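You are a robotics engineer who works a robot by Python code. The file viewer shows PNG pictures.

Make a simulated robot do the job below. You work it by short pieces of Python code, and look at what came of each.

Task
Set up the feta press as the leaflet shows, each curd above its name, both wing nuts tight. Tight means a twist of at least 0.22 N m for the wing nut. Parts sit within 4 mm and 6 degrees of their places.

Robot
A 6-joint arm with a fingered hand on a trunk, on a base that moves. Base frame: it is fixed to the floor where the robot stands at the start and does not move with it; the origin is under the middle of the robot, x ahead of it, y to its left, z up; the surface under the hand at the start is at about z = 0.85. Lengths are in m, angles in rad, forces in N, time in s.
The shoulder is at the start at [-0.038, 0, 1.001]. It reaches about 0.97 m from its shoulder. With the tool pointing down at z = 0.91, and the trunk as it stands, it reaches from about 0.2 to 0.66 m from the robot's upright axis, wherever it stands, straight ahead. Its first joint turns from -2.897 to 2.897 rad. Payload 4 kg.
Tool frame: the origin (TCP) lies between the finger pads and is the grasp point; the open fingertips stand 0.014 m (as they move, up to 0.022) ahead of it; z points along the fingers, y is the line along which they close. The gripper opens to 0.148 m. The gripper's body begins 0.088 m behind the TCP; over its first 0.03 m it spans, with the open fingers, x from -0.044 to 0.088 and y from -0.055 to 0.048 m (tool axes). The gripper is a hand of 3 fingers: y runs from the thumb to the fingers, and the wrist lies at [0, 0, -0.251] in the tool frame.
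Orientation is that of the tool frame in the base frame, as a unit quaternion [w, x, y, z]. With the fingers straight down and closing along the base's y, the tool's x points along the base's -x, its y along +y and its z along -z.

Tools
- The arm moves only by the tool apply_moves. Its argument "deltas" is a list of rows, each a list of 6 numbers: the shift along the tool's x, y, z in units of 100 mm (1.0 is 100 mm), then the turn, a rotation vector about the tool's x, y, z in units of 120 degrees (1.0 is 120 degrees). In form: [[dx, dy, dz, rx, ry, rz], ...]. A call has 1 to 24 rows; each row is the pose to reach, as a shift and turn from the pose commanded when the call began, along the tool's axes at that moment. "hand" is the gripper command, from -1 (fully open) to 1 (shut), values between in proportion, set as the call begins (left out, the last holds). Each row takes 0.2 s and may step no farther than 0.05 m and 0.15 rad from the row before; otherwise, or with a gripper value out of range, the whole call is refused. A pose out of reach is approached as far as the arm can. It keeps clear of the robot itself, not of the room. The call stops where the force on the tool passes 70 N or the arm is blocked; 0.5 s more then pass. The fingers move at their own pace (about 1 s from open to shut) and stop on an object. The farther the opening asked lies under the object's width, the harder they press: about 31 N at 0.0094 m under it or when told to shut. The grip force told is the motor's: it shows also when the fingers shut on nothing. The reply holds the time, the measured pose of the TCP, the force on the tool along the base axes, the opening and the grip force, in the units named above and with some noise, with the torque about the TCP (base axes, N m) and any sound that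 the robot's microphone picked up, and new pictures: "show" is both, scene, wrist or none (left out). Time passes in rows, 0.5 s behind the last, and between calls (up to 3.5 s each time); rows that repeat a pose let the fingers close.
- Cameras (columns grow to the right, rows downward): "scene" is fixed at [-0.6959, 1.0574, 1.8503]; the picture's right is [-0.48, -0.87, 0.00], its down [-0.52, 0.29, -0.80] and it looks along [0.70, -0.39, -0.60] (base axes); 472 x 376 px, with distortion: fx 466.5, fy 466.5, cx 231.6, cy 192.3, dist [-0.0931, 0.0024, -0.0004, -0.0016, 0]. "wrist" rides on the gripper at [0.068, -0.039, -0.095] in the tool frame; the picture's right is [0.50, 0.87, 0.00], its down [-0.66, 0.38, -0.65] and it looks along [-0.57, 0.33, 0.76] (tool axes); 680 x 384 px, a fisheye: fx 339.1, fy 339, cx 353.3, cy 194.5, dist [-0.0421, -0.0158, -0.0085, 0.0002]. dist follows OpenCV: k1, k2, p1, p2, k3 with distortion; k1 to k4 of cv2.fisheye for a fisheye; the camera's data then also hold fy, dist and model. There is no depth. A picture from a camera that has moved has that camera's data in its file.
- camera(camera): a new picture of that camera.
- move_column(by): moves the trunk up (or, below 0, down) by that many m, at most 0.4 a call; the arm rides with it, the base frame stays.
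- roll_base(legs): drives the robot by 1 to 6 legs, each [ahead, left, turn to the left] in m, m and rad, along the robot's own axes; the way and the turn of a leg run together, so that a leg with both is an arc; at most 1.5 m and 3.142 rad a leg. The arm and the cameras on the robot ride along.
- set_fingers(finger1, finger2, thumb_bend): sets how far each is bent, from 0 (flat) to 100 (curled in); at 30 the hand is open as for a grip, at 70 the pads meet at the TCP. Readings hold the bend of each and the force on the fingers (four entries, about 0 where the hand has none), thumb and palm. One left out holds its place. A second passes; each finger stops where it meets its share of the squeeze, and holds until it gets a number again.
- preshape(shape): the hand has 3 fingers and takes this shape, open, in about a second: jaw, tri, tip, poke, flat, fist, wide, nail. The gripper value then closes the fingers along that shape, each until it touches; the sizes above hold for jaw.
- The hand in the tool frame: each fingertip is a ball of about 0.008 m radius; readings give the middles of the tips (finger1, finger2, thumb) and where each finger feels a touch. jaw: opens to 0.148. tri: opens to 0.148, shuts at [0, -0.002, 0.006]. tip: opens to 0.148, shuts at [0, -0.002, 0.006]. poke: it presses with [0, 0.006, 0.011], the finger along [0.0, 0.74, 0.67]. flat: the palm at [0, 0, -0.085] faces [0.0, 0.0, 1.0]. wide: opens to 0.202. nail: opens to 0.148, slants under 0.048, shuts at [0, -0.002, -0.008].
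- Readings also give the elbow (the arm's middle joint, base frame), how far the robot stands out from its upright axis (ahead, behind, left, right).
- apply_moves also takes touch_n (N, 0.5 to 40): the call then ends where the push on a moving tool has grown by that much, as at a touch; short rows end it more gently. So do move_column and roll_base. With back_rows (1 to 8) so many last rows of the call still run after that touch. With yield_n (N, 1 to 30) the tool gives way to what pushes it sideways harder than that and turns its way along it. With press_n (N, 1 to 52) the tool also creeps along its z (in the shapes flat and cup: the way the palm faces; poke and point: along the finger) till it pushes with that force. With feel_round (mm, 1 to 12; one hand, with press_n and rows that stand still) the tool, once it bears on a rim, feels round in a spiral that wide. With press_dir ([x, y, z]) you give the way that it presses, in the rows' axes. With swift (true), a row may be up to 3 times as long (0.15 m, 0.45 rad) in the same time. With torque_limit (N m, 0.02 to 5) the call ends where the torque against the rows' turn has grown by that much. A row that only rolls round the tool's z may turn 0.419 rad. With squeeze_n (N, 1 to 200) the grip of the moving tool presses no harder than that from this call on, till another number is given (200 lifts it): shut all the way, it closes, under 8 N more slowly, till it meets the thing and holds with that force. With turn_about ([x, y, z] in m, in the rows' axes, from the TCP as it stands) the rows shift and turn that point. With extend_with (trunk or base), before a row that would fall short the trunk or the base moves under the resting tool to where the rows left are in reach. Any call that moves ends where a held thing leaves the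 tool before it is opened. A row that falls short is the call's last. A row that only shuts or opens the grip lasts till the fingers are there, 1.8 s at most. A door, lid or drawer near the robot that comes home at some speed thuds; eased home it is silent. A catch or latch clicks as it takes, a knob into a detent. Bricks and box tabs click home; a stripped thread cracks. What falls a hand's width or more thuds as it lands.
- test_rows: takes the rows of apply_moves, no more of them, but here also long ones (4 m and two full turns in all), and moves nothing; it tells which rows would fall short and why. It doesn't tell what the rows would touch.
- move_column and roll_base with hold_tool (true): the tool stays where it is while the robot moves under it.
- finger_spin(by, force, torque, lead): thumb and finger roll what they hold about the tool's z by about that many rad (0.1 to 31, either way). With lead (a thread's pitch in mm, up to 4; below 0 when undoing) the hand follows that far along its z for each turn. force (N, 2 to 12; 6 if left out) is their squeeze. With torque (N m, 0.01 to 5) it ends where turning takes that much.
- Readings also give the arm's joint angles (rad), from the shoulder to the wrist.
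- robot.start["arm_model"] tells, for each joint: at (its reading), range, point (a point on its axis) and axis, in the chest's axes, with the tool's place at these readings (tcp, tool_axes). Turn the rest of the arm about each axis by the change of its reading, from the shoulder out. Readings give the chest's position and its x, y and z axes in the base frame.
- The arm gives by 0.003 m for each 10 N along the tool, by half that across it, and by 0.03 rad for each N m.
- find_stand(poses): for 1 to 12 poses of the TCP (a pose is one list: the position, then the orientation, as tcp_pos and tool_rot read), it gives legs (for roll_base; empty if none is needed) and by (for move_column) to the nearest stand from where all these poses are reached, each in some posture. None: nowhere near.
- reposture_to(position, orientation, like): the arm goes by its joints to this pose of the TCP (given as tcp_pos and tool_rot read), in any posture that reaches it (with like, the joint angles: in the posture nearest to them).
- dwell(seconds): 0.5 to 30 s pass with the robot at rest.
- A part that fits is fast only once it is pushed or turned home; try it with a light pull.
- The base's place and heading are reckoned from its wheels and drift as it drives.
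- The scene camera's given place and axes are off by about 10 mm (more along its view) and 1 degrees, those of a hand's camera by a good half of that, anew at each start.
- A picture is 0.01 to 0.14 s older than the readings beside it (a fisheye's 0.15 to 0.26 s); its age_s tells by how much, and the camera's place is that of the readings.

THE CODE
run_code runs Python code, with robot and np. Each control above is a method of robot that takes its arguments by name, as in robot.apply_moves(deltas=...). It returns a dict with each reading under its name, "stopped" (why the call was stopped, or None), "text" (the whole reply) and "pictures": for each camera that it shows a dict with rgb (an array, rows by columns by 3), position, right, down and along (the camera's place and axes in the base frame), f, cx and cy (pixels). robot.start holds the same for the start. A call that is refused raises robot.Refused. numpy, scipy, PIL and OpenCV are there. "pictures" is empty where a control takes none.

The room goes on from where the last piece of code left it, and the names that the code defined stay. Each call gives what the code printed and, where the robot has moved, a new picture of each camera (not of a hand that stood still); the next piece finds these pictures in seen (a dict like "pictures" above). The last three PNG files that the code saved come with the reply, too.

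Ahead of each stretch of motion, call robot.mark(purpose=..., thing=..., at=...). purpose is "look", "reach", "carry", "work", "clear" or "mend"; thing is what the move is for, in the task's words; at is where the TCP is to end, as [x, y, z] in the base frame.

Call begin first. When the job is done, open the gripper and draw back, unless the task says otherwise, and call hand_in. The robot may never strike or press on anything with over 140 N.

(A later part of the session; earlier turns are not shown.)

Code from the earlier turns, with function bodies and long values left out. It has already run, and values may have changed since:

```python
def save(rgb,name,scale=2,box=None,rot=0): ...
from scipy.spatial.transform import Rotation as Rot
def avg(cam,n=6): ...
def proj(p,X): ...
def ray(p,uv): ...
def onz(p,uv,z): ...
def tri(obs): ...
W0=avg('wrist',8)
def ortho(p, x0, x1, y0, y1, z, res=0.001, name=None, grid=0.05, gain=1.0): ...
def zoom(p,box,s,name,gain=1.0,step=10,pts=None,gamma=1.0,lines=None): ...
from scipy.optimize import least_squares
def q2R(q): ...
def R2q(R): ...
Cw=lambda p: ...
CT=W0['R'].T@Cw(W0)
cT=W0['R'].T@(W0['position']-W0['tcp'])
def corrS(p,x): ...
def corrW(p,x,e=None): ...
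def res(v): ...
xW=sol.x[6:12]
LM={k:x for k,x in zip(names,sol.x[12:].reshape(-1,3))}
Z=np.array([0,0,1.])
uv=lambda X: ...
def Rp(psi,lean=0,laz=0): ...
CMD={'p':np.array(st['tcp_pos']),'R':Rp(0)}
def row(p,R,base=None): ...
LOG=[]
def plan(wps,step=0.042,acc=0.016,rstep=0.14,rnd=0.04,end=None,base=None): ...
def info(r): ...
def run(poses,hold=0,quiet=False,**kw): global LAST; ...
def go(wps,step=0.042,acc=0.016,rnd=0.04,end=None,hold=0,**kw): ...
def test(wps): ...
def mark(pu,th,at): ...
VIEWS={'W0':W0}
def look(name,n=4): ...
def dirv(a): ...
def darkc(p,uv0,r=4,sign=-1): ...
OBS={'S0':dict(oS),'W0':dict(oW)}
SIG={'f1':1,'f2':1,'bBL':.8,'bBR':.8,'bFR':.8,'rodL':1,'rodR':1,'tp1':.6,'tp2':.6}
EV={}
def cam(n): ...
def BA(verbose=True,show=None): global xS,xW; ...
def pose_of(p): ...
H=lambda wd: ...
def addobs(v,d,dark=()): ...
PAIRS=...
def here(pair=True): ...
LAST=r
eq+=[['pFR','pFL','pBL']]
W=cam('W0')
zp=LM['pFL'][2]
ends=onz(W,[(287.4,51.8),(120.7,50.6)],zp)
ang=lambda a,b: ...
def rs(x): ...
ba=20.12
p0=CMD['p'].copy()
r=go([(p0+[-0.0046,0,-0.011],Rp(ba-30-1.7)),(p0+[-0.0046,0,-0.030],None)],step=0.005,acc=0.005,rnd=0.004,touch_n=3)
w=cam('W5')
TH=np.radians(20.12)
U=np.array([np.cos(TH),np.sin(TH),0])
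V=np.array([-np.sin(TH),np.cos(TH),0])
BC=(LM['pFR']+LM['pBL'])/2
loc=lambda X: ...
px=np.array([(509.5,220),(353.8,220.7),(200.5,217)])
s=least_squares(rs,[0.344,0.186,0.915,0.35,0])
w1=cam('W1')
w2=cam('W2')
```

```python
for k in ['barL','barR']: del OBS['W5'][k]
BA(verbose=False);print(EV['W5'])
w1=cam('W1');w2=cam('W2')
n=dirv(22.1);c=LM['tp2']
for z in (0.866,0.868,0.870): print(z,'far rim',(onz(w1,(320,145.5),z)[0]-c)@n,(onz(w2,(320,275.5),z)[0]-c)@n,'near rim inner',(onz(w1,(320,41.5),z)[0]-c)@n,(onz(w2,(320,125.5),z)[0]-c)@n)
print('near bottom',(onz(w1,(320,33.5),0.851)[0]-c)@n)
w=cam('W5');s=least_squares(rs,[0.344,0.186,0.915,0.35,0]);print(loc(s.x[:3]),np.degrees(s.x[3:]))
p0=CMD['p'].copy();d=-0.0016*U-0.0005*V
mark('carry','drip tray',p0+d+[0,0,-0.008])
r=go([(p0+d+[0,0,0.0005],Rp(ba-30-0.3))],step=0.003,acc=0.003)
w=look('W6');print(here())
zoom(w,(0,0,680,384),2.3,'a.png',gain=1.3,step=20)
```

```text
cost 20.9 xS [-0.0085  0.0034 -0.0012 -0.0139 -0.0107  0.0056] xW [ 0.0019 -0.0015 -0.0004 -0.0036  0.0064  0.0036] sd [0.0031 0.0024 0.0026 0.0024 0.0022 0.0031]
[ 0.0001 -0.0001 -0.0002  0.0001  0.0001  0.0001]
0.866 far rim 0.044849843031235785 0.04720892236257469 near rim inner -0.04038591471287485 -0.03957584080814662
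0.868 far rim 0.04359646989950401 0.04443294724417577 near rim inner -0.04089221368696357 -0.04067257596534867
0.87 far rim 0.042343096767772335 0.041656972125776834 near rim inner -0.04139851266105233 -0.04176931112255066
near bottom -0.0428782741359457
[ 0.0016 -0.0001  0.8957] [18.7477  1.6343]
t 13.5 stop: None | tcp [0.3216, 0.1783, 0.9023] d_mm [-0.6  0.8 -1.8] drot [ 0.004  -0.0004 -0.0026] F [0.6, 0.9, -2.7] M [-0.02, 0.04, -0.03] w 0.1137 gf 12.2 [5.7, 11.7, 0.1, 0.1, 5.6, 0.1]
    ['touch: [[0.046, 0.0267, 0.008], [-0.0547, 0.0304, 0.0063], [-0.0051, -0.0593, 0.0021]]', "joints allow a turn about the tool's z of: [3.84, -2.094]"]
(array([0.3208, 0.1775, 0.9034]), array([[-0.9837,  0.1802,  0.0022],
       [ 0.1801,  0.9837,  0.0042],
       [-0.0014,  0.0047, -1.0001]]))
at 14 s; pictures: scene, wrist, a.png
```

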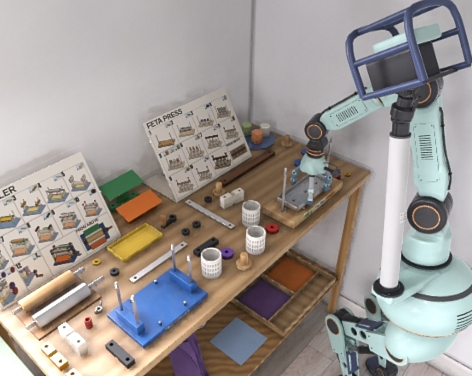

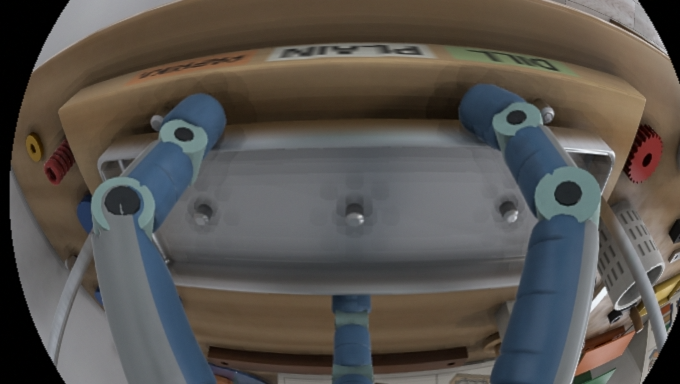

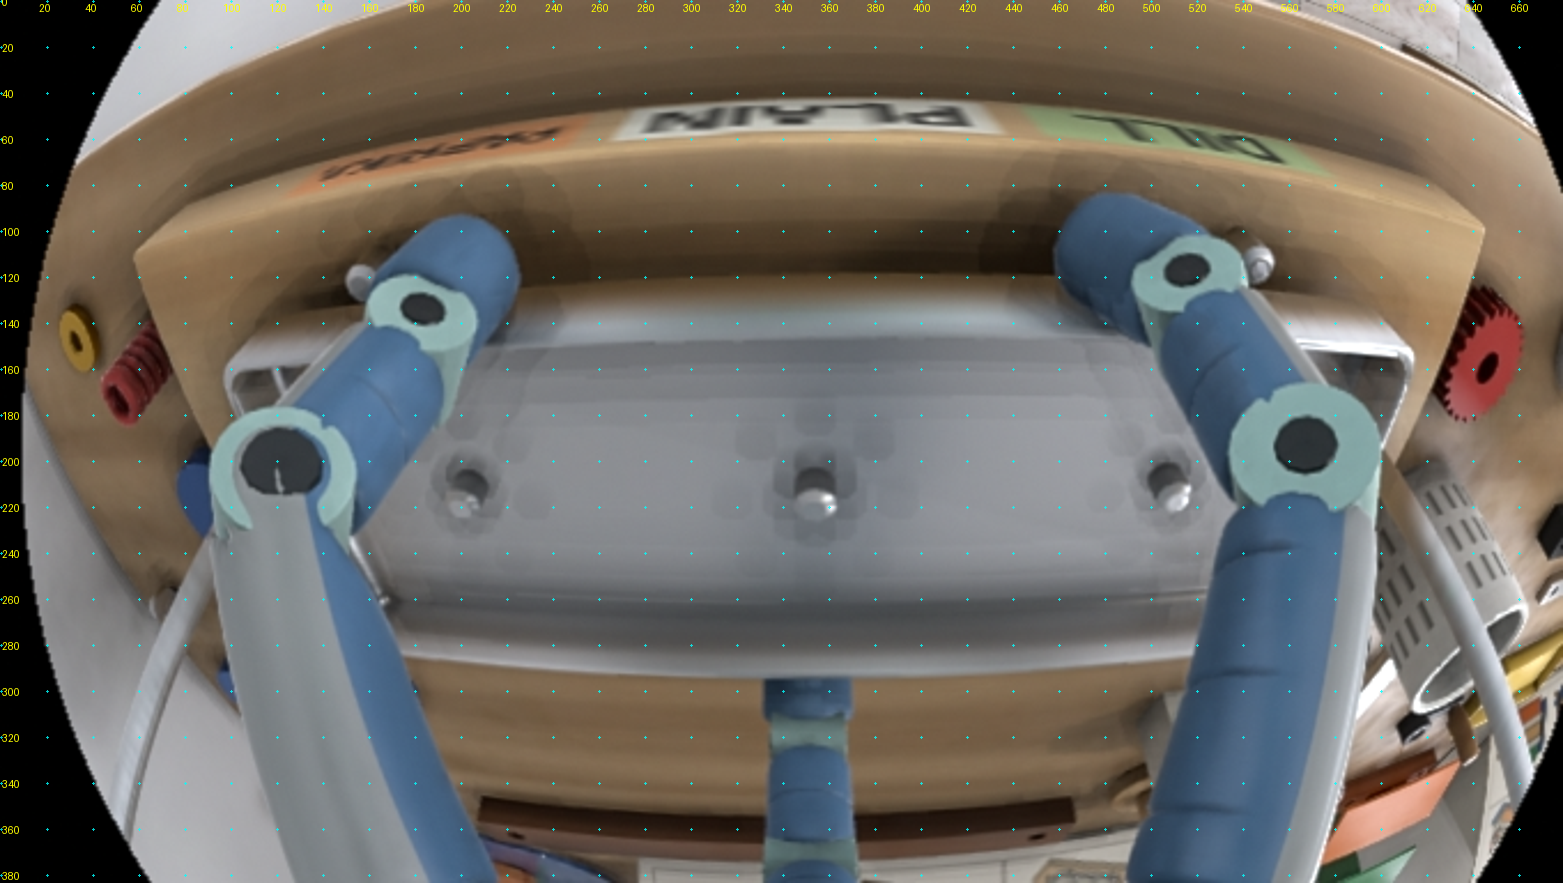

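```python
p0=CMD['p'].copy()
r=go([(p0+[0,0,-0.013],None)],step=0.003,acc=0.003,touch_n=3)
w=look('W7');print(here())
zoom(w,(0,0,680,384),2.3,'a.png',gain=1.3,step=20)
```

```text
t 14.8 stop: stopped in row 4: the force on the tool changed by as much as was asked; the commanded pose now lies on the row's line, as far along as the tool got | tcp [0.3227, 0.1772, 0.8981] d_mm [0. 0. 0.] drot [-0.0018  0.0022 -0.0006] F [-0.1, -0.5, -1.4] M [-0.05, 0.05, 0.01] w 0.1131 gf 11.9 [6.1, 12.3, 0.1, 0.1, 6.1, 0.0]
    ['touch: [[0.0456, 0.0278, 0.0077], [-0.0547, 0.0301, 0.0054], [-0.0044, -0.0589, 0.0035]]', "joints allow a turn about the tool's z of: [3.84, -2.094]", "stopped in row 4: the force on the tool changed by as much as was asked; the commanded pose now lies on the row's line, as far along as the tool got"]
(array([0.3207, 0.1783, 0.898 ]), array([[-0.9835,  0.1809, -0.0005],
       [ 0.1809,  0.9834, -0.0015],
       [ 0.0003, -0.0015, -1.0001]]))
at 15 s; pictures: scene, wrist, a.png
```

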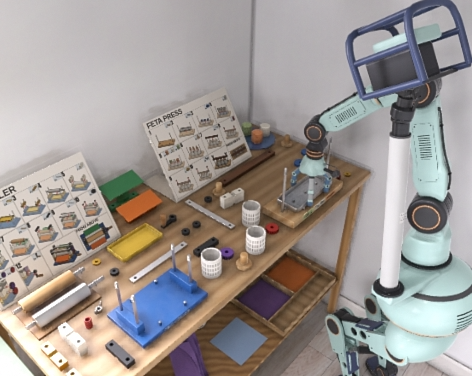

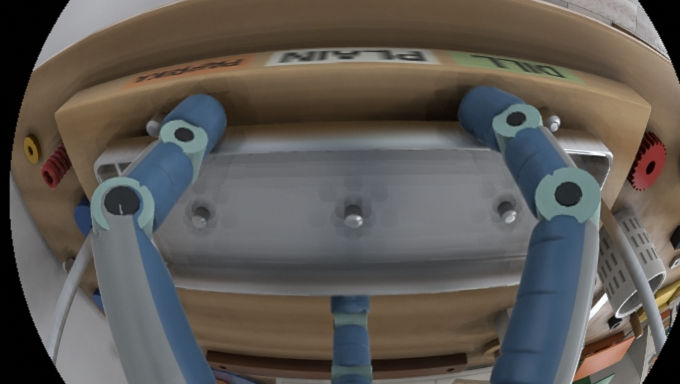

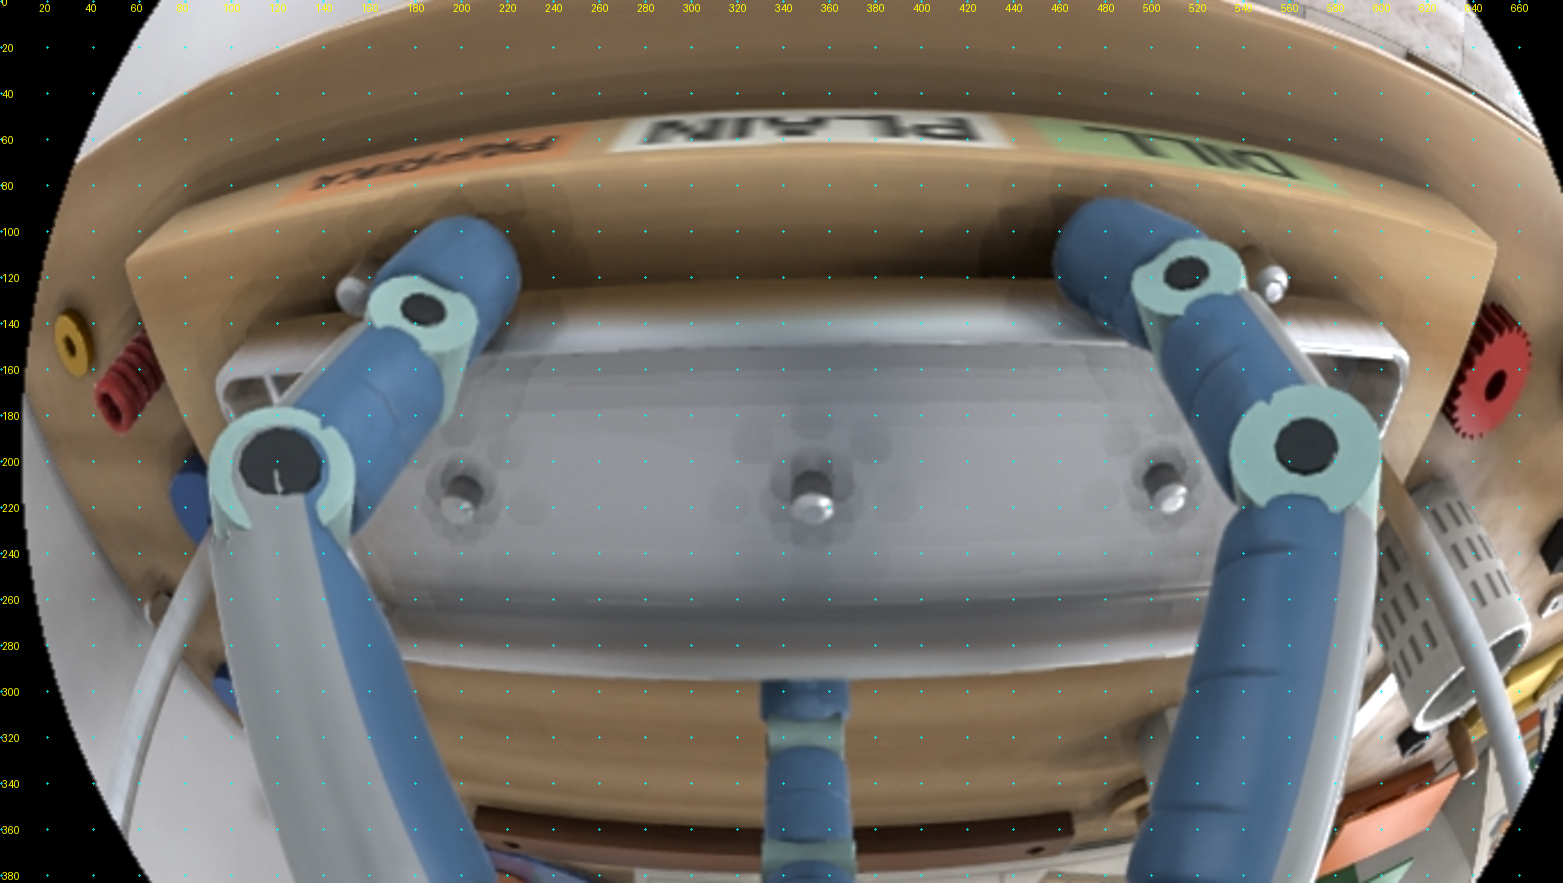

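```python
w=corrW(VIEWS['W7'],xW)
px=np.array([(509,215.5),(352.7,220.3),(198.3,220.7)])
s=least_squares(rs,[0.344,0.186,0.915,0.35,0]);print(loc(s.x[:3]),np.degrees(s.x[3:]),s.fun)
print([ (k,proj(w,LM[k])[0].round(1)) for k in ['pFL','pFR','bFL','bFR']])
D=np.array([pose_of(p)[1].T@(t-pose_of(p)[0]) for t,p in PAIRS]);print(D*1000,D.mean(0),D.std(0))
```

```text
[-0.0001  0.001   0.8906] [20.6835  0.1537] [ 0.0014  0.0305 -0.0009 -0.0563 -0.0003  0.0308]
[('pFL', array([550.5, 120.8])), ('pFR', array([148.9, 125.8])), ('bFL', array([649.6, 104.6])), ('bFR', array([ 51.7, 113. ]))]
[[ 0.014   0.0049 -0.0168]
 [-1.4715  0.1263  0.1076]
 [-2.5755  1.5258  0.9997]
 [-1.1545  1.1214  2.4379]
 [-0.8486  1.1238  2.4852]
 [-2.011  -1.083   0.8814]
 [-2.7385  0.6218  0.2662]
 [-1.4506  1.1752  0.1131]
 [-0.6578  0.9762  1.0651]
 [-2.12   -0.6779 -0.0846]] [-0.0015  0.0005  0.0008] [0.0008 0.0008 0.0009]
at 15 s; pictures: none, as the robot has not moved
```

```python
def run(poses,hold=0,quiet=False,**kw):
    global LAST
    poses=list(poses)+[poses[-1]]*hold
    while poses:
        ch,poses=poses[:24],poses[24:]
        prev=(CMD['p'].copy(),CMD['R'].copy())
        r=robot.apply_moves(deltas=[row(p,R) for p,R in ch],**kw);LAST=r;LOG.append(r['text'])
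        if r['stopped'] or 'press_n' in kw or 'yield_n' in kw:
            t=here(False)[0]+q2R(r['tool_rot'])@DOFF
            pts=[prev]+ch;best=None
            for (a,Ra),(b,Rb) in zip(pts[:-1],pts[1:]):
                s=np.clip((t-a)@(b-a)/max((b-a)@(b-a),1e-12),0,1);q=a+s*(b-a)
                Rq=Ra@Rot.from_rotvec(s*Rot.from_matrix(Ra.T@Rb).as_rotvec()).as_matrix()
                e=np.linalg.norm(q-t)+0.05*Rot.from_matrix(Rq.T@q2R(r['tool_rot'])).magnitude()
                if best is None or e<best[0]: best=(e,q,Rq)
            CMD['p']=t if ('press_n' in kw or 'yield_n' in kw) else best[1];CMD['R']=best[2]
            if not quiet: info(r)
            return r
        CMD['p'],CMD['R']=ch[-1][0].copy(),ch[-1][1].copy()
    if not quiet: info(r)
    return r
DOFF=np.zeros(3)
p0=CMD['p'].copy()
r=go([(p0+[0,0,-0.004],None)],step=0.002,acc=0.002,hold=2)
w=look('W8');print(here())
zoom(w,(0,0,680,384),2.3,'a.png',gain=1.3,step=20)
```

```text
t 15.7 stop: None | tcp [0.3228, 0.1763, 0.8964] d_mm [ 0.1 -0.9  2.3] drot [-0.0015  0.0062  0.0014] F [0.0, -0.6, 4.6] M [0.02, 0.24, 0.07] w 0.1124 gf 12.0 [10.2, 12.4, 0.0, 0.1, 5.5, 0.0]
    ['mean force: [-0.42, -0.32, 4.62]', 'touch: [[0.0472, 0.029, 0.0107], [-0.0558, 0.03, 0.0061], [-0.0056, -0.0589, 0.0029]]', "joints allow a turn about the tool's z of: [3.84, -2.094]"]
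(array([0.3192, 0.1769, 0.8979]), array([[-0.9843,  0.1767, -0.0035],
       [ 0.1768,  0.9843,  0.0003],
       [ 0.0036, -0.0002, -1.0001]]))
at 16 s; pictures: scene, wrist, a.png
```

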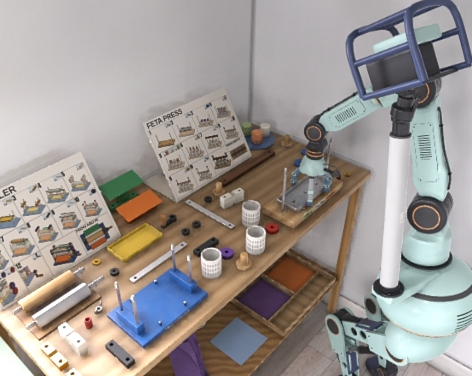

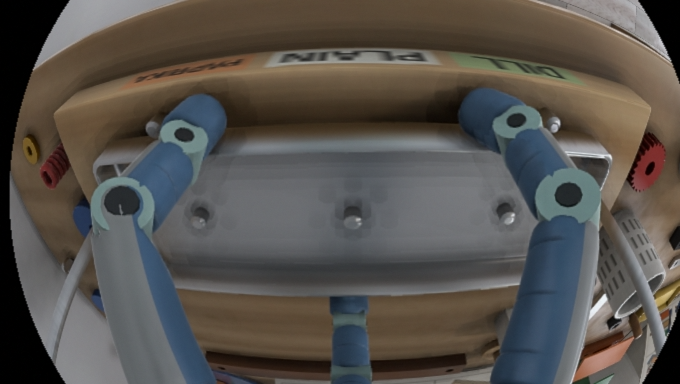

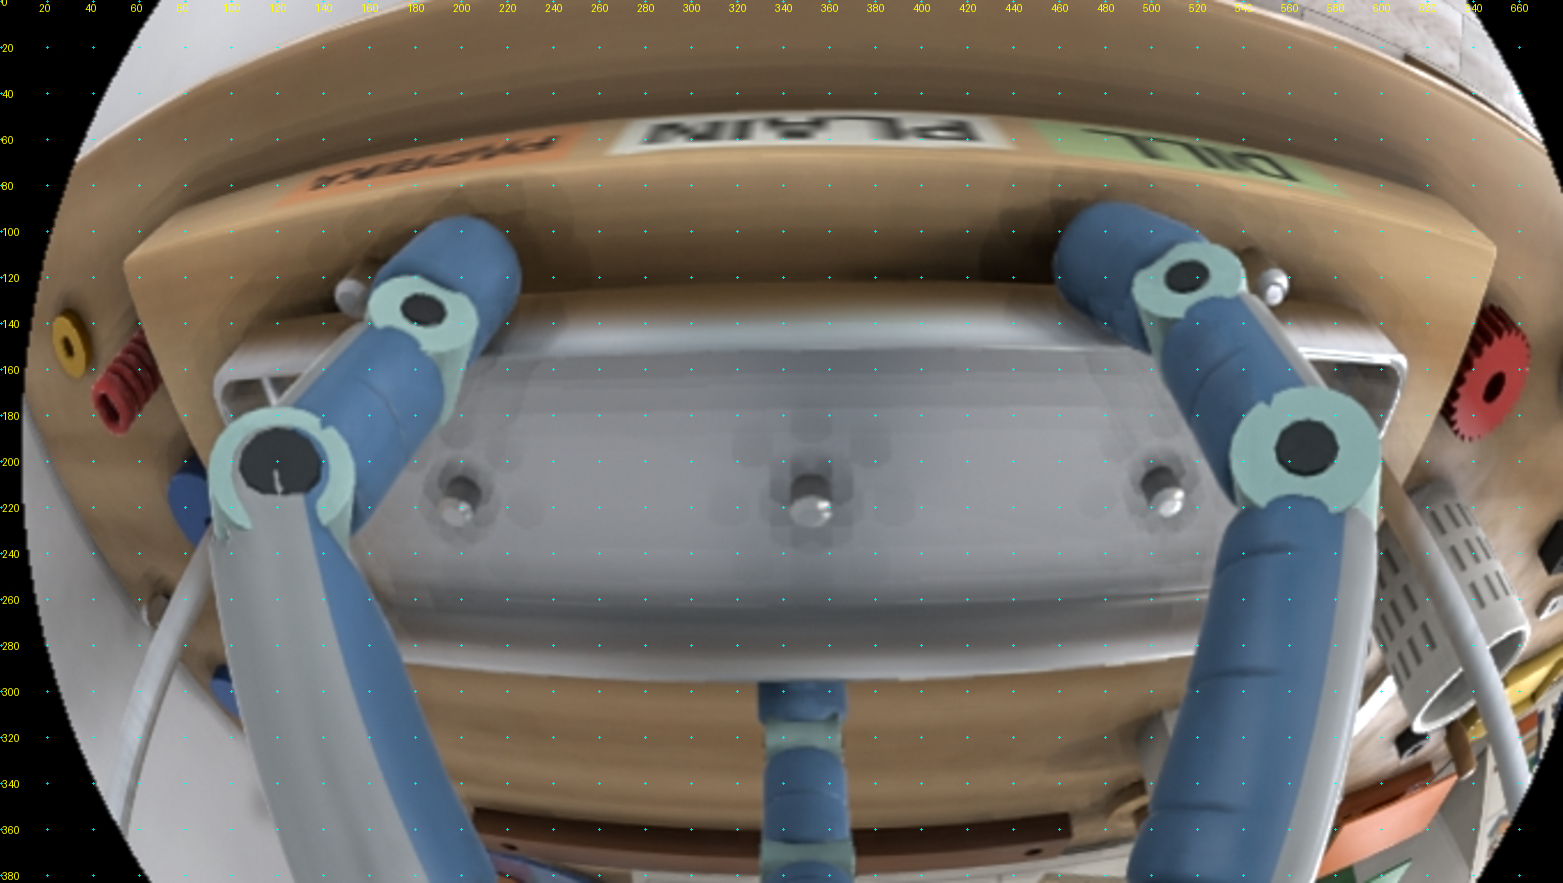

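```python
Bp=lambda u,v,z:BC*[1,1,0]+u*U+v*V+z*Z
p0=CMD['p'].copy()
mark('clear','drip tray',Bp(0.0,-0.01,0.96))
r=run([(p0+[0,0,0.003],CMD['R'])],hold=2,hand=H(0.132))
print(r['fingertips'])
r=go([(p0+[0,0,0.04],None),(Bp(0.0,-0.005,0.97),Rp(-5))],rnd=0.02)
w=look('W9');print(here())
zoom(w,(0,0,680,384),2.3,'a.png',gain=1.3,step=20)
def tool_cam(p):
    C=Rot.from_rotvec(xW[3:6]).as_matrix()@CT
    q=dict(p);q['position']=cT+xW[:3];q['right'],q['down'],q['along']=C.T;return q
def knuckle(p,px,az,side):
    c=tool_cam(p);r_=ray(c,px)[0];d=dirv(az);n=np.cross(Z,d)*side
    t=(0.009-c['position']@n)/(r_@n);X=c['position']+t*r_;return np.array([X@d,X[2]])
print(knuckle(W0,(557.8,115.3),30,-1),knuckle(W0,(578,197.3),30,-1),knuckle(VIEWS['W8'],(515.5,119),30,-1),knuckle(VIEWS['W8'],(567.5,194),30,-1))
```

```text
t 16.8 stop: None | tcp [0.3228, 0.1763, 0.8963] d_mm [ 0.1 -0.9 -0.8] drot [-0.0018  0.0022 -0.0006] F [0.2, 0.2, 0.0] M [-0.01, -0.01, 0.01] w 0.1322 gf 0.1 [0.0, 0.0, 0.0, 0.1, 0.0, 0.0]
    ['mean force: [0.05, 0.15, 0.36]', "joints allow a turn about the tool's z of: [3.84, -2.094]"]
[[0.0663, 0.0378, 0.006], [-0.065, 0.0374, 0.0058], [-0.0003, -0.0748, 0.0074]]
t 18.1 stop: None | tcp [0.3451, 0.1788, 0.968] d_mm [-0.7 -1.6 -2. ] drot [ 0.0019 -0.0021  0.0032] F [-0.1, 0.0, -0.6] M [0.03, -0.02, 0.01] w 0.1331 gf 0.0 [0.0, 0.1, 0.0, 0.0, 0.0, 0.1]
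    ["joints allow a turn about the tool's z of: [3.84, -1.92]"]
(array([0.3428, 0.1799, 0.97  ]), array([[-0.9962,  0.0883,  0.005 ],
       [ 0.0883,  0.9961,  0.0026],
       [-0.0047,  0.0031, -1.    ]]))
[ 0.0705 -0.0211] [ 0.0603 -0.0498] [ 0.0589 -0.0146] [ 0.0585 -0.0476]
at 18 s; pictures: scene, wrist, a.png
```

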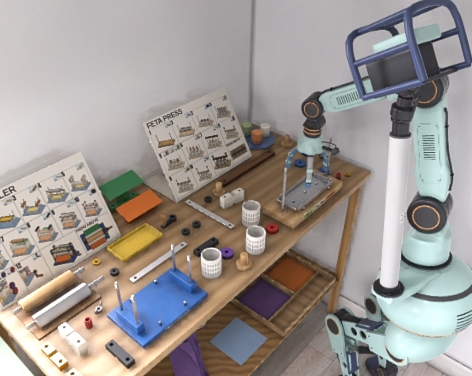

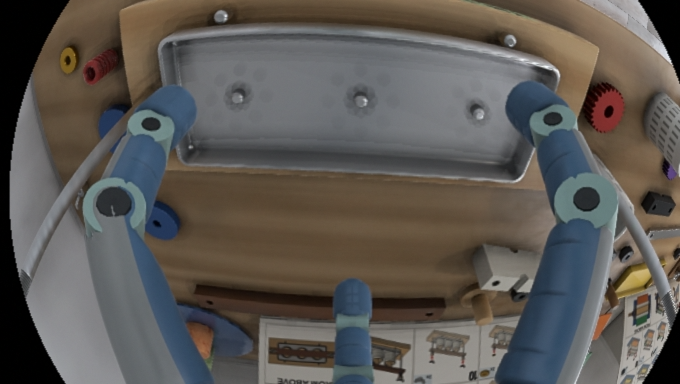

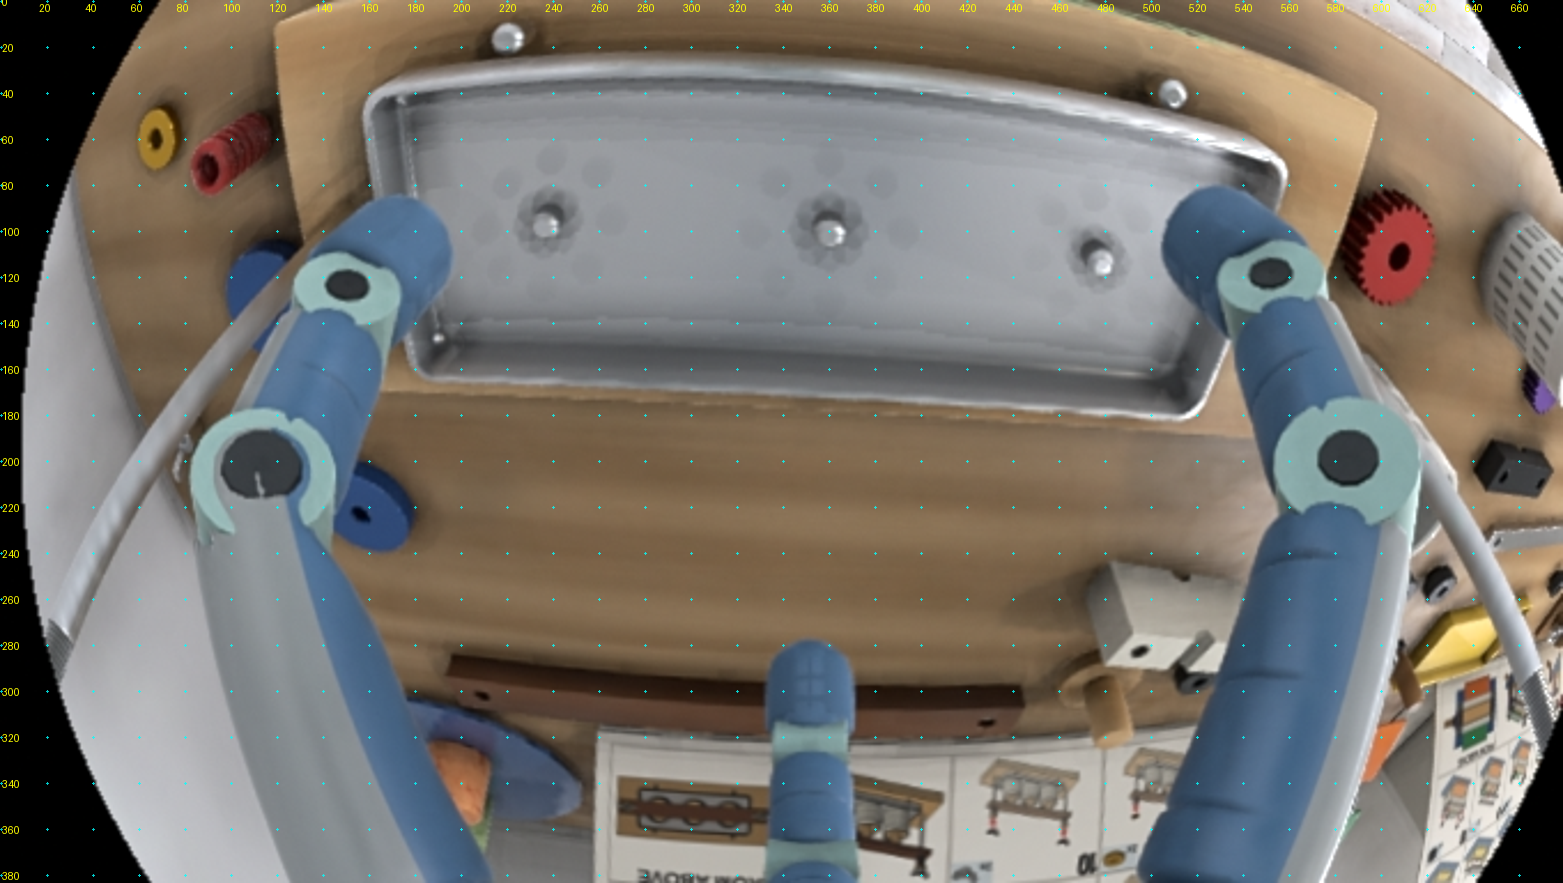

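```python
addobs('W9',{'pFR':(220,16.5),'pFL':(509.3,40.3),'washR':(67.3,59.8),'slvR':(89.7,73),'gR':(607.6,111),'barR':(209,301.7),'barL':(428.3,313.4),'bFR':(118.7,10),'bFL':(597.6,47.7),'dB':(156.5,223),'wbR':(495,282.5),'f1':(483.5,319.5)},dark={'washR':5,'gR':7,'barR':3.5,'barL':3.5,'dB':6,'wbR':5})
BA(show=list(OBS['W9']));print(EV['W9'])
BC=(LM['pFR']+LM['pBL'])/2;BC[2]=LM['bFL'][2]
w=cam('W9')
px=np.array([(478.3,114),(360,100.5),(236.8,97.5)])
s=least_squares(rs,[0.344,0.186,0.915,0.35,0]);print(loc(s.x[:3]),np.degrees(s.x[3:]),s.fun)
print(loc(onz(w,px,0.8875)))
for k in ['rodL','rodR','dA','dB','dC','nutR','slvR','washR','barL','barR','f1','f2']: print(k,loc(LM[k]))
zoom(w,(210,70,510,135),5,'a.png',gain=1.2,pts=px)
# wall: table edge and corner
S=cam('S0');print(loc(onz(S,[(370,172),(300,143),(252,124)],0.85)))
S2=avg('scene',4);zoom(S2,(225,60,380,220),8,'b.png',gain=1.1)
```

```text
cost 32.0 xS [-0.008   0.0045 -0.0009 -0.0136 -0.0109  0.0041] xW [ 0.0022 -0.002  -0.0002 -0.0043  0.0059  0.0054] sd [0.003  0.0024 0.0026 0.0022 0.0022 0.003 ]
washR [ 0.3972 -0.063   0.8558] {'S0': (0.1, -0.2), 'W0': (0.2, 0.1), 'W4': (-0.0, 0.1), 'W5': (-0.1, -0.2), 'W9': (0.1, 0.0)}
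slvR [ 0.3912 -0.0117  0.8761] {'S0': (0.3, -0.2), 'W0': (-0.1, -0.5), 'W4': (0.3, 0.5), 'W9': (-0.2, -0.3)}
dB [0.5495 0.0555 0.8585] {'S0': (-0.2, -0.1), 'W0': (0.2, 0.0), 'W2': (-0.2, 0.1), 'W9': (0.1, -0.1)}
barL [0.5704 0.3865 0.8646] {'S0': (0.1, 0.0), 'W0': (0.1, 0.2), 'W1': (-0.1, -0.2), 'W2': (-0.0, -0.0), 'W4': (0.0, 0.1), 'W9': (0.0, 0.2)}
barR [0.6657 0.1272 0.8646] {'S0': (-0.1, 0.1), 'W1': (-0.1, 0.0), 'W4': (0.3, 0.1), 'W9': (-0.2, -0.1)}
wbR [0.4582 0.3876 0.89  ] {'S0': (-0.1, -0.0), 'W0': (0.1, -0.2), 'W2': (0.8, 0.3), 'W9': (-0.8, -0.1)}
bFR [0.3379 0.013  0.8786] {'S0': (0.1, 0.3), 'W0': (0.5, -0.5), 'W4': (-0.3, -0.1), 'W5': (-0.2, -0.1), 'W9': (0.3, 0.9)}
bFL [0.2298 0.3106 0.8787] {'S0': (0.3, 0.7), 'W4': (-0.2, -0.1), 'W5': (0.3, -0.1), 'W9': (-0.2, 0.3)}
gR [0.2597 0.3759 0.8627] {'S0': (0.0, -0.0), 'W0': (0.0, -0.1), 'W4': (-0.2, 0.0), 'W5': (0.2, -0.1), 'W9': (-0.0, 0.1)}
f1 [0.526  0.4342 0.8921] {'S0': (-0.1, 0.5), 'W0': (-0.2, -0.1), 'W1': (-0.1, -0.3), 'W9': (0.3, 1.3)}
pFR [0.325  0.0924 0.8873] {'W0': (-0.2, -0.3), 'W4': (-0.1, -0.1), 'W5': (0.6, 0.6), 'W9': (-0.3, -0.5)}
pFL [0.2702 0.243  0.8875] {'W0': (0.4, -0.6), 'W4': (0.2, 0.3), 'W5': (-0.7, -0.1), 'W9': (0.1, 0.0)}
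[ 0.0003 -0.0007  0.      0.0001 -0.     -0.0053]
[ 0.0004 -0.0007  0.8894] [20.2132  0.4133] [ 0.0434 -0.2979 -0.039   0.5606 -0.0025 -0.291 ]
[[ 0.0017  0.0722  0.8875]
 [ 0.001  -0.0006  0.8875]
 [ 0.0014 -0.0729  0.8875]]
rodL [0.0013 0.1393 1.0535]
rodR [-0.0007 -0.1336  1.0535]
dA [ 0.0428 -0.2005  0.8585]
dB [ 0.1487 -0.1919  0.8585]
dC [ 0.1758 -0.2831  0.8586]
nutR [ 0.1074 -0.2887  0.8639]
slvR [-0.0231 -0.2005  0.8761]
washR [-0.0351 -0.2508  0.8558]
barL [0.2822 0.1116 0.8646]
barR [ 0.2825 -0.1645  0.8646]
f1 [0.2569 0.1718 0.8921]
f2 [-0.0461  0.3944  0.8922]
[[-0.0958 -0.3287  0.85  ]
 [ 0.241  -0.332   0.85  ]
 [ 0.5056 -0.3295  0.85  ]]
at 18 s; pictures: a.png, b.png
```

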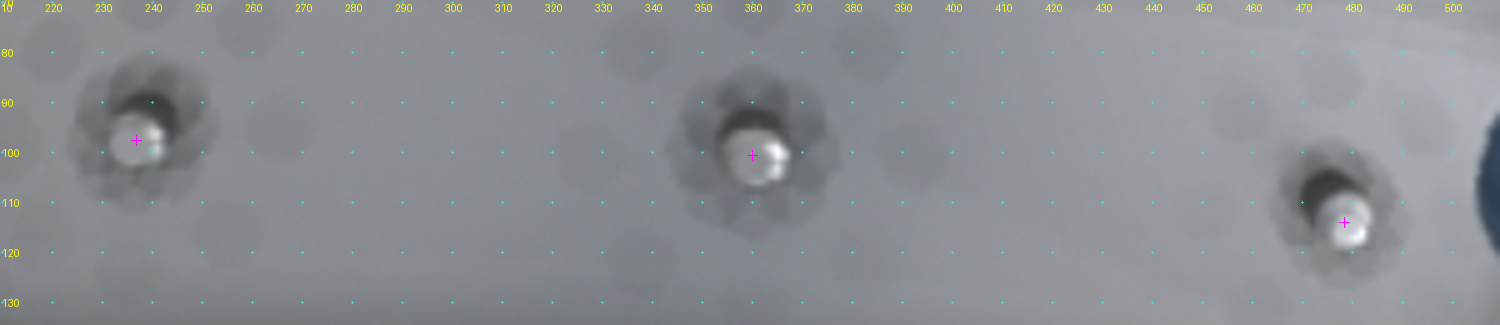

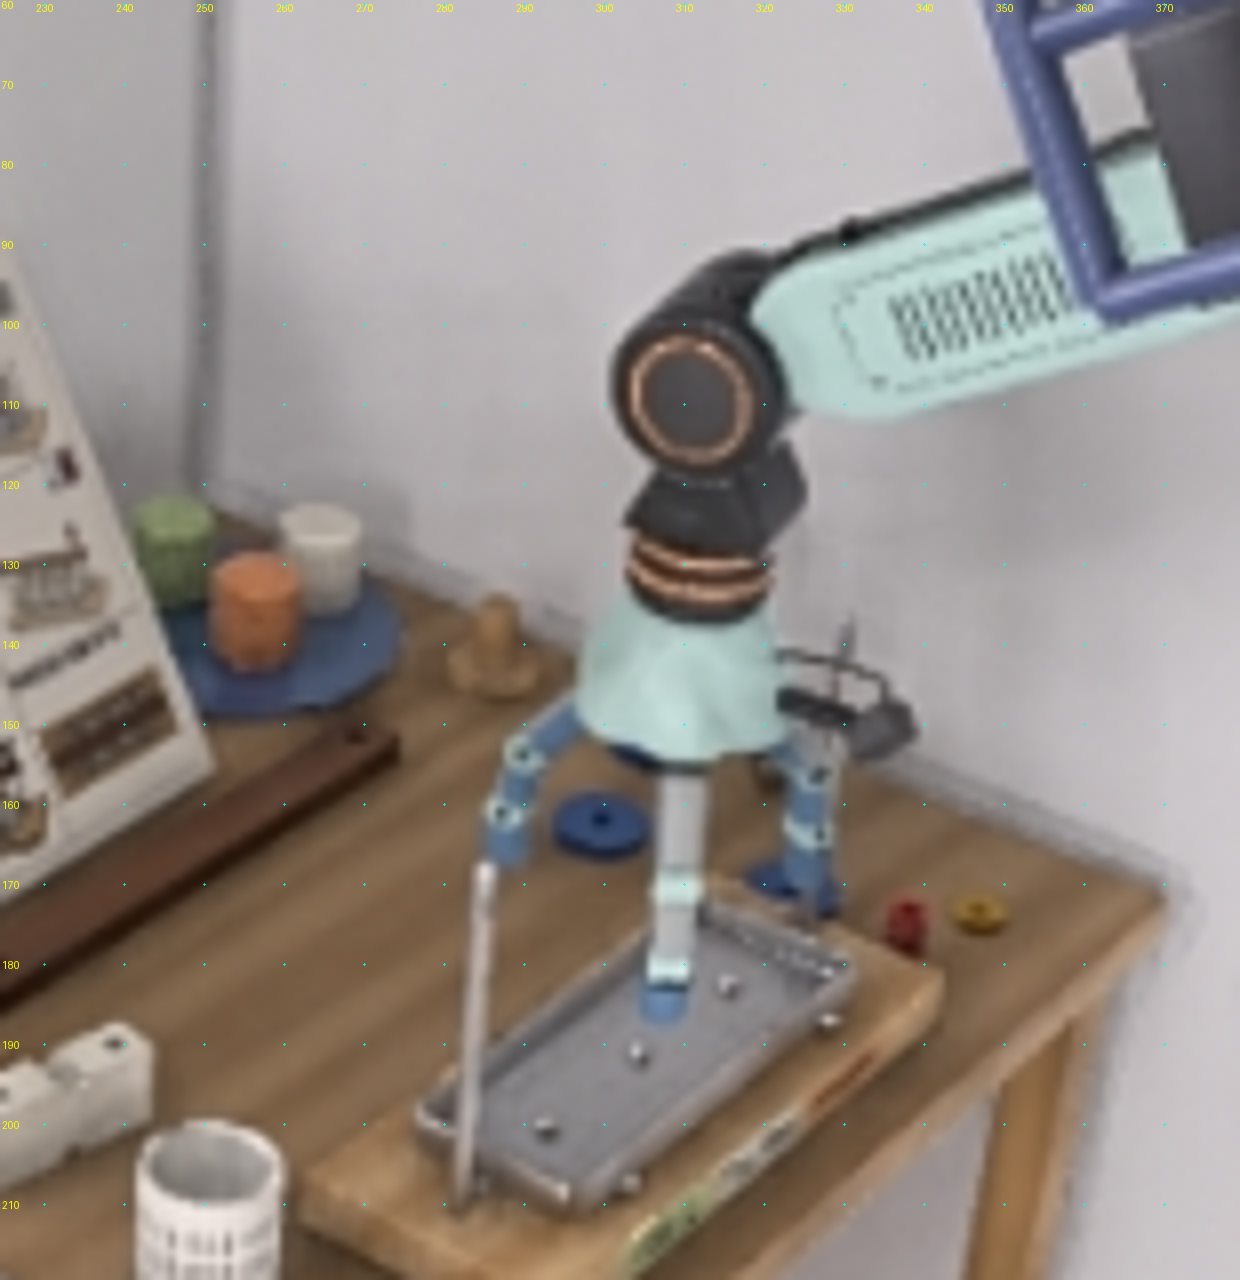

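```python
import inspect
def handpts(r):
    # (point, radius) in the tool frame for fingertip circle radius r
    k1=np.interp(r,[0.008,0.035,0.057,0.082],[0.028,0.046,0.059,0.0705]);k2=np.interp(r,[0.008,0.035,0.057,0.082],[0.044,0.053,0.0585,0.0603])
    pts=[]
    for a in (30,150,270):
        d=dirv(a);ch=[(r,0.006,0.0085),(k1,-0.017,0.0105),(k2,-0.048,0.0115),(0.032,-0.085,0.012)]
        for (a0,z0,r0),(a1,z1,r1) in zip(ch[:-1],ch[1:]):
            for s in (0,.25,.5,.75): pts.append(np.r_[d*(a0+s*(a1-a0))+Z*(z0+s*(z1-z0)),r0+s*(r1-r0)])
    for z in (-0.1,-0.115,-0.13):
        for a in range(0,360,20): pts.append(np.r_[dirv(a)*0.037+Z*z,0.012])
    for z in (-0.17,-0.21): pts.append([0,0,z,0.045])
    pts.append([0,0,-0.251,0.062])
    for rr,z,q in ((0.055,-0.11,0.012),(0.07,-0.115,0.012),(0.082,-0.103,0.02)): pts.append(np.r_[dirv(-30)*rr+Z*z,q])
    return np.array(pts)
CYL={'rodL':(0,0.1375,0.004,1.054),'rodR':(0,-0.1375,0.004,1.054),'dA':(0.0428,-0.2005,0.025,0.859),'dB':(0.1487,-0.192,0.025,0.859),'dC':(0.176,-0.283,0.025,0.859),
 'nutR':(0.107,-0.289,0.02,0.875),'slvR':(-0.023,-0.2005,0.009,0.877),'washR':(-0.035,-0.251,0.013,0.856),'f1':(0.257,0.172,0.024,0.893),'f2':(-0.046,0.394,0.024,0.893),'f3':(0.27,-0.275,0.024,0.893),
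 'm1':(0.07,0.225,0.03,0.925),'m2':(-0.025,0.315,0.03,0.925),'m3':(0.0,0.49,0.03,0.925),'gR':(-0.014,0.209,0.023,0.863)}
BOX={'board':(-0.064,0.064,-0.159,0.159,0.8785),'wall':(-1,1,-1,-0.345,3),'bar':(0.266,0.298,-0.18,0.13,0.865),'wb':(0.15,0.195,0.135,0.235,0.891),'tray':(-0.043,0.043,-0.115,0.115,0.898)}
def clear(poses,r,skip=(),extra=None,top=4):
    hp=handpts(r)
    if extra is not None: hp=np.vstack([hp,extra])
    out={}
    dense=[];prev=(CMD['p'],CMD['R'])
    for p,R in poses:
        for s in (0.33,0.66,1): dense.append((prev[0]+s*(p-prev[0]),prev[1]@Rot.from_rotvec(s*Rot.from_matrix(prev[1].T@R).as_rotvec()).as_matrix()))
        prev=(p,R)
    for i,(p,R) in enumerate(dense):
        X=loc(p+hp[:,:3]@R.T)
        for k,(u,v,rr,z) in CYL.items():
            if k in skip: continue
            d=(np.hypot(np.maximum(np.hypot(X[:,0]-u,X[:,1]-v)-rr,0),np.maximum(X[:,2]-z,0))-hp[:,3]).min()
            if d<out.get(k,(9,))[0]: out[k]=(round(float(d),3),i//3)
        for k,(u0,u1,v0,v1,z) in BOX.items():
            if k in skip: continue
            d=(np.sqrt(np.maximum(np.maximum(u0-X[:,0],X[:,0]-u1),0)**2+np.maximum(np.maximum(v0-X[:,1],X[:,1]-v1),0)**2+np.maximum(X[:,2]-z,0)**2)-hp[:,3]).min()
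            if d<out.get(k,(9,))[0]: out[k]=(round(float(d),3),i//3)
    print(len(poses),'rows',sorted(out.items(),key=lambda a:a[1])[:top]);return min(a[0] for a in out.values())
PEG={'L':Bp(0.0008,0.0718,0.888),'M':Bp(0.0006,-0.0003,0.888),'R':Bp(0.0006,-0.0722,0.888)}
d=LM['dB']
ps=plan([(Bp(0.11,-0.06,0.965),Rp(-25)),([d[0],d[1],0.925],Rp(-40))],rnd=0.07)
if clear(ps,0.06)>0.015:
    mark('reach','blue disc',[d[0],d[1],0.866])
    r=run(ps,hand=H(0.066));print(r['fingertips'])
    w=look('W10');print(here());zoom(w,(0,0,680,384),2.3,'a.png',gain=1.3,step=20)
```

```text
9 rows [('rodR', (0.042, 6)), ('tray', (0.05, 4)), ('board', (0.054, 6)), ('nutR', (0.057, 8))]
t 20.4 stop: None | tcp [0.5489, 0.0533, 0.9259] d_mm [-0.6 -2.2  0.9] drot [-0.0044 -0.0005 -0.0023] F [-0.1, -1.2, 0.5] M [-0.03, 0.02, 0.0] w 0.0661 gf 0.0 [0.0, 0.1, 0.0, 0.0, 0.0, 0.1]
    ["joints allow a turn about the tool's z of: [3.665, -2.094]"]
[[0.0351, 0.02, 0.0059], [-0.0345, 0.0197, 0.0064], [0.0003, -0.0407, 0.0059]]
(array([0.5465, 0.0541, 0.9259]), array([[-0.7627,  0.6468,  0.0001],
       [ 0.6468,  0.7627, -0.004 ],
       [-0.0026, -0.0028, -1.0001]]))
at 20 s; pictures: scene, wrist, a.png
```

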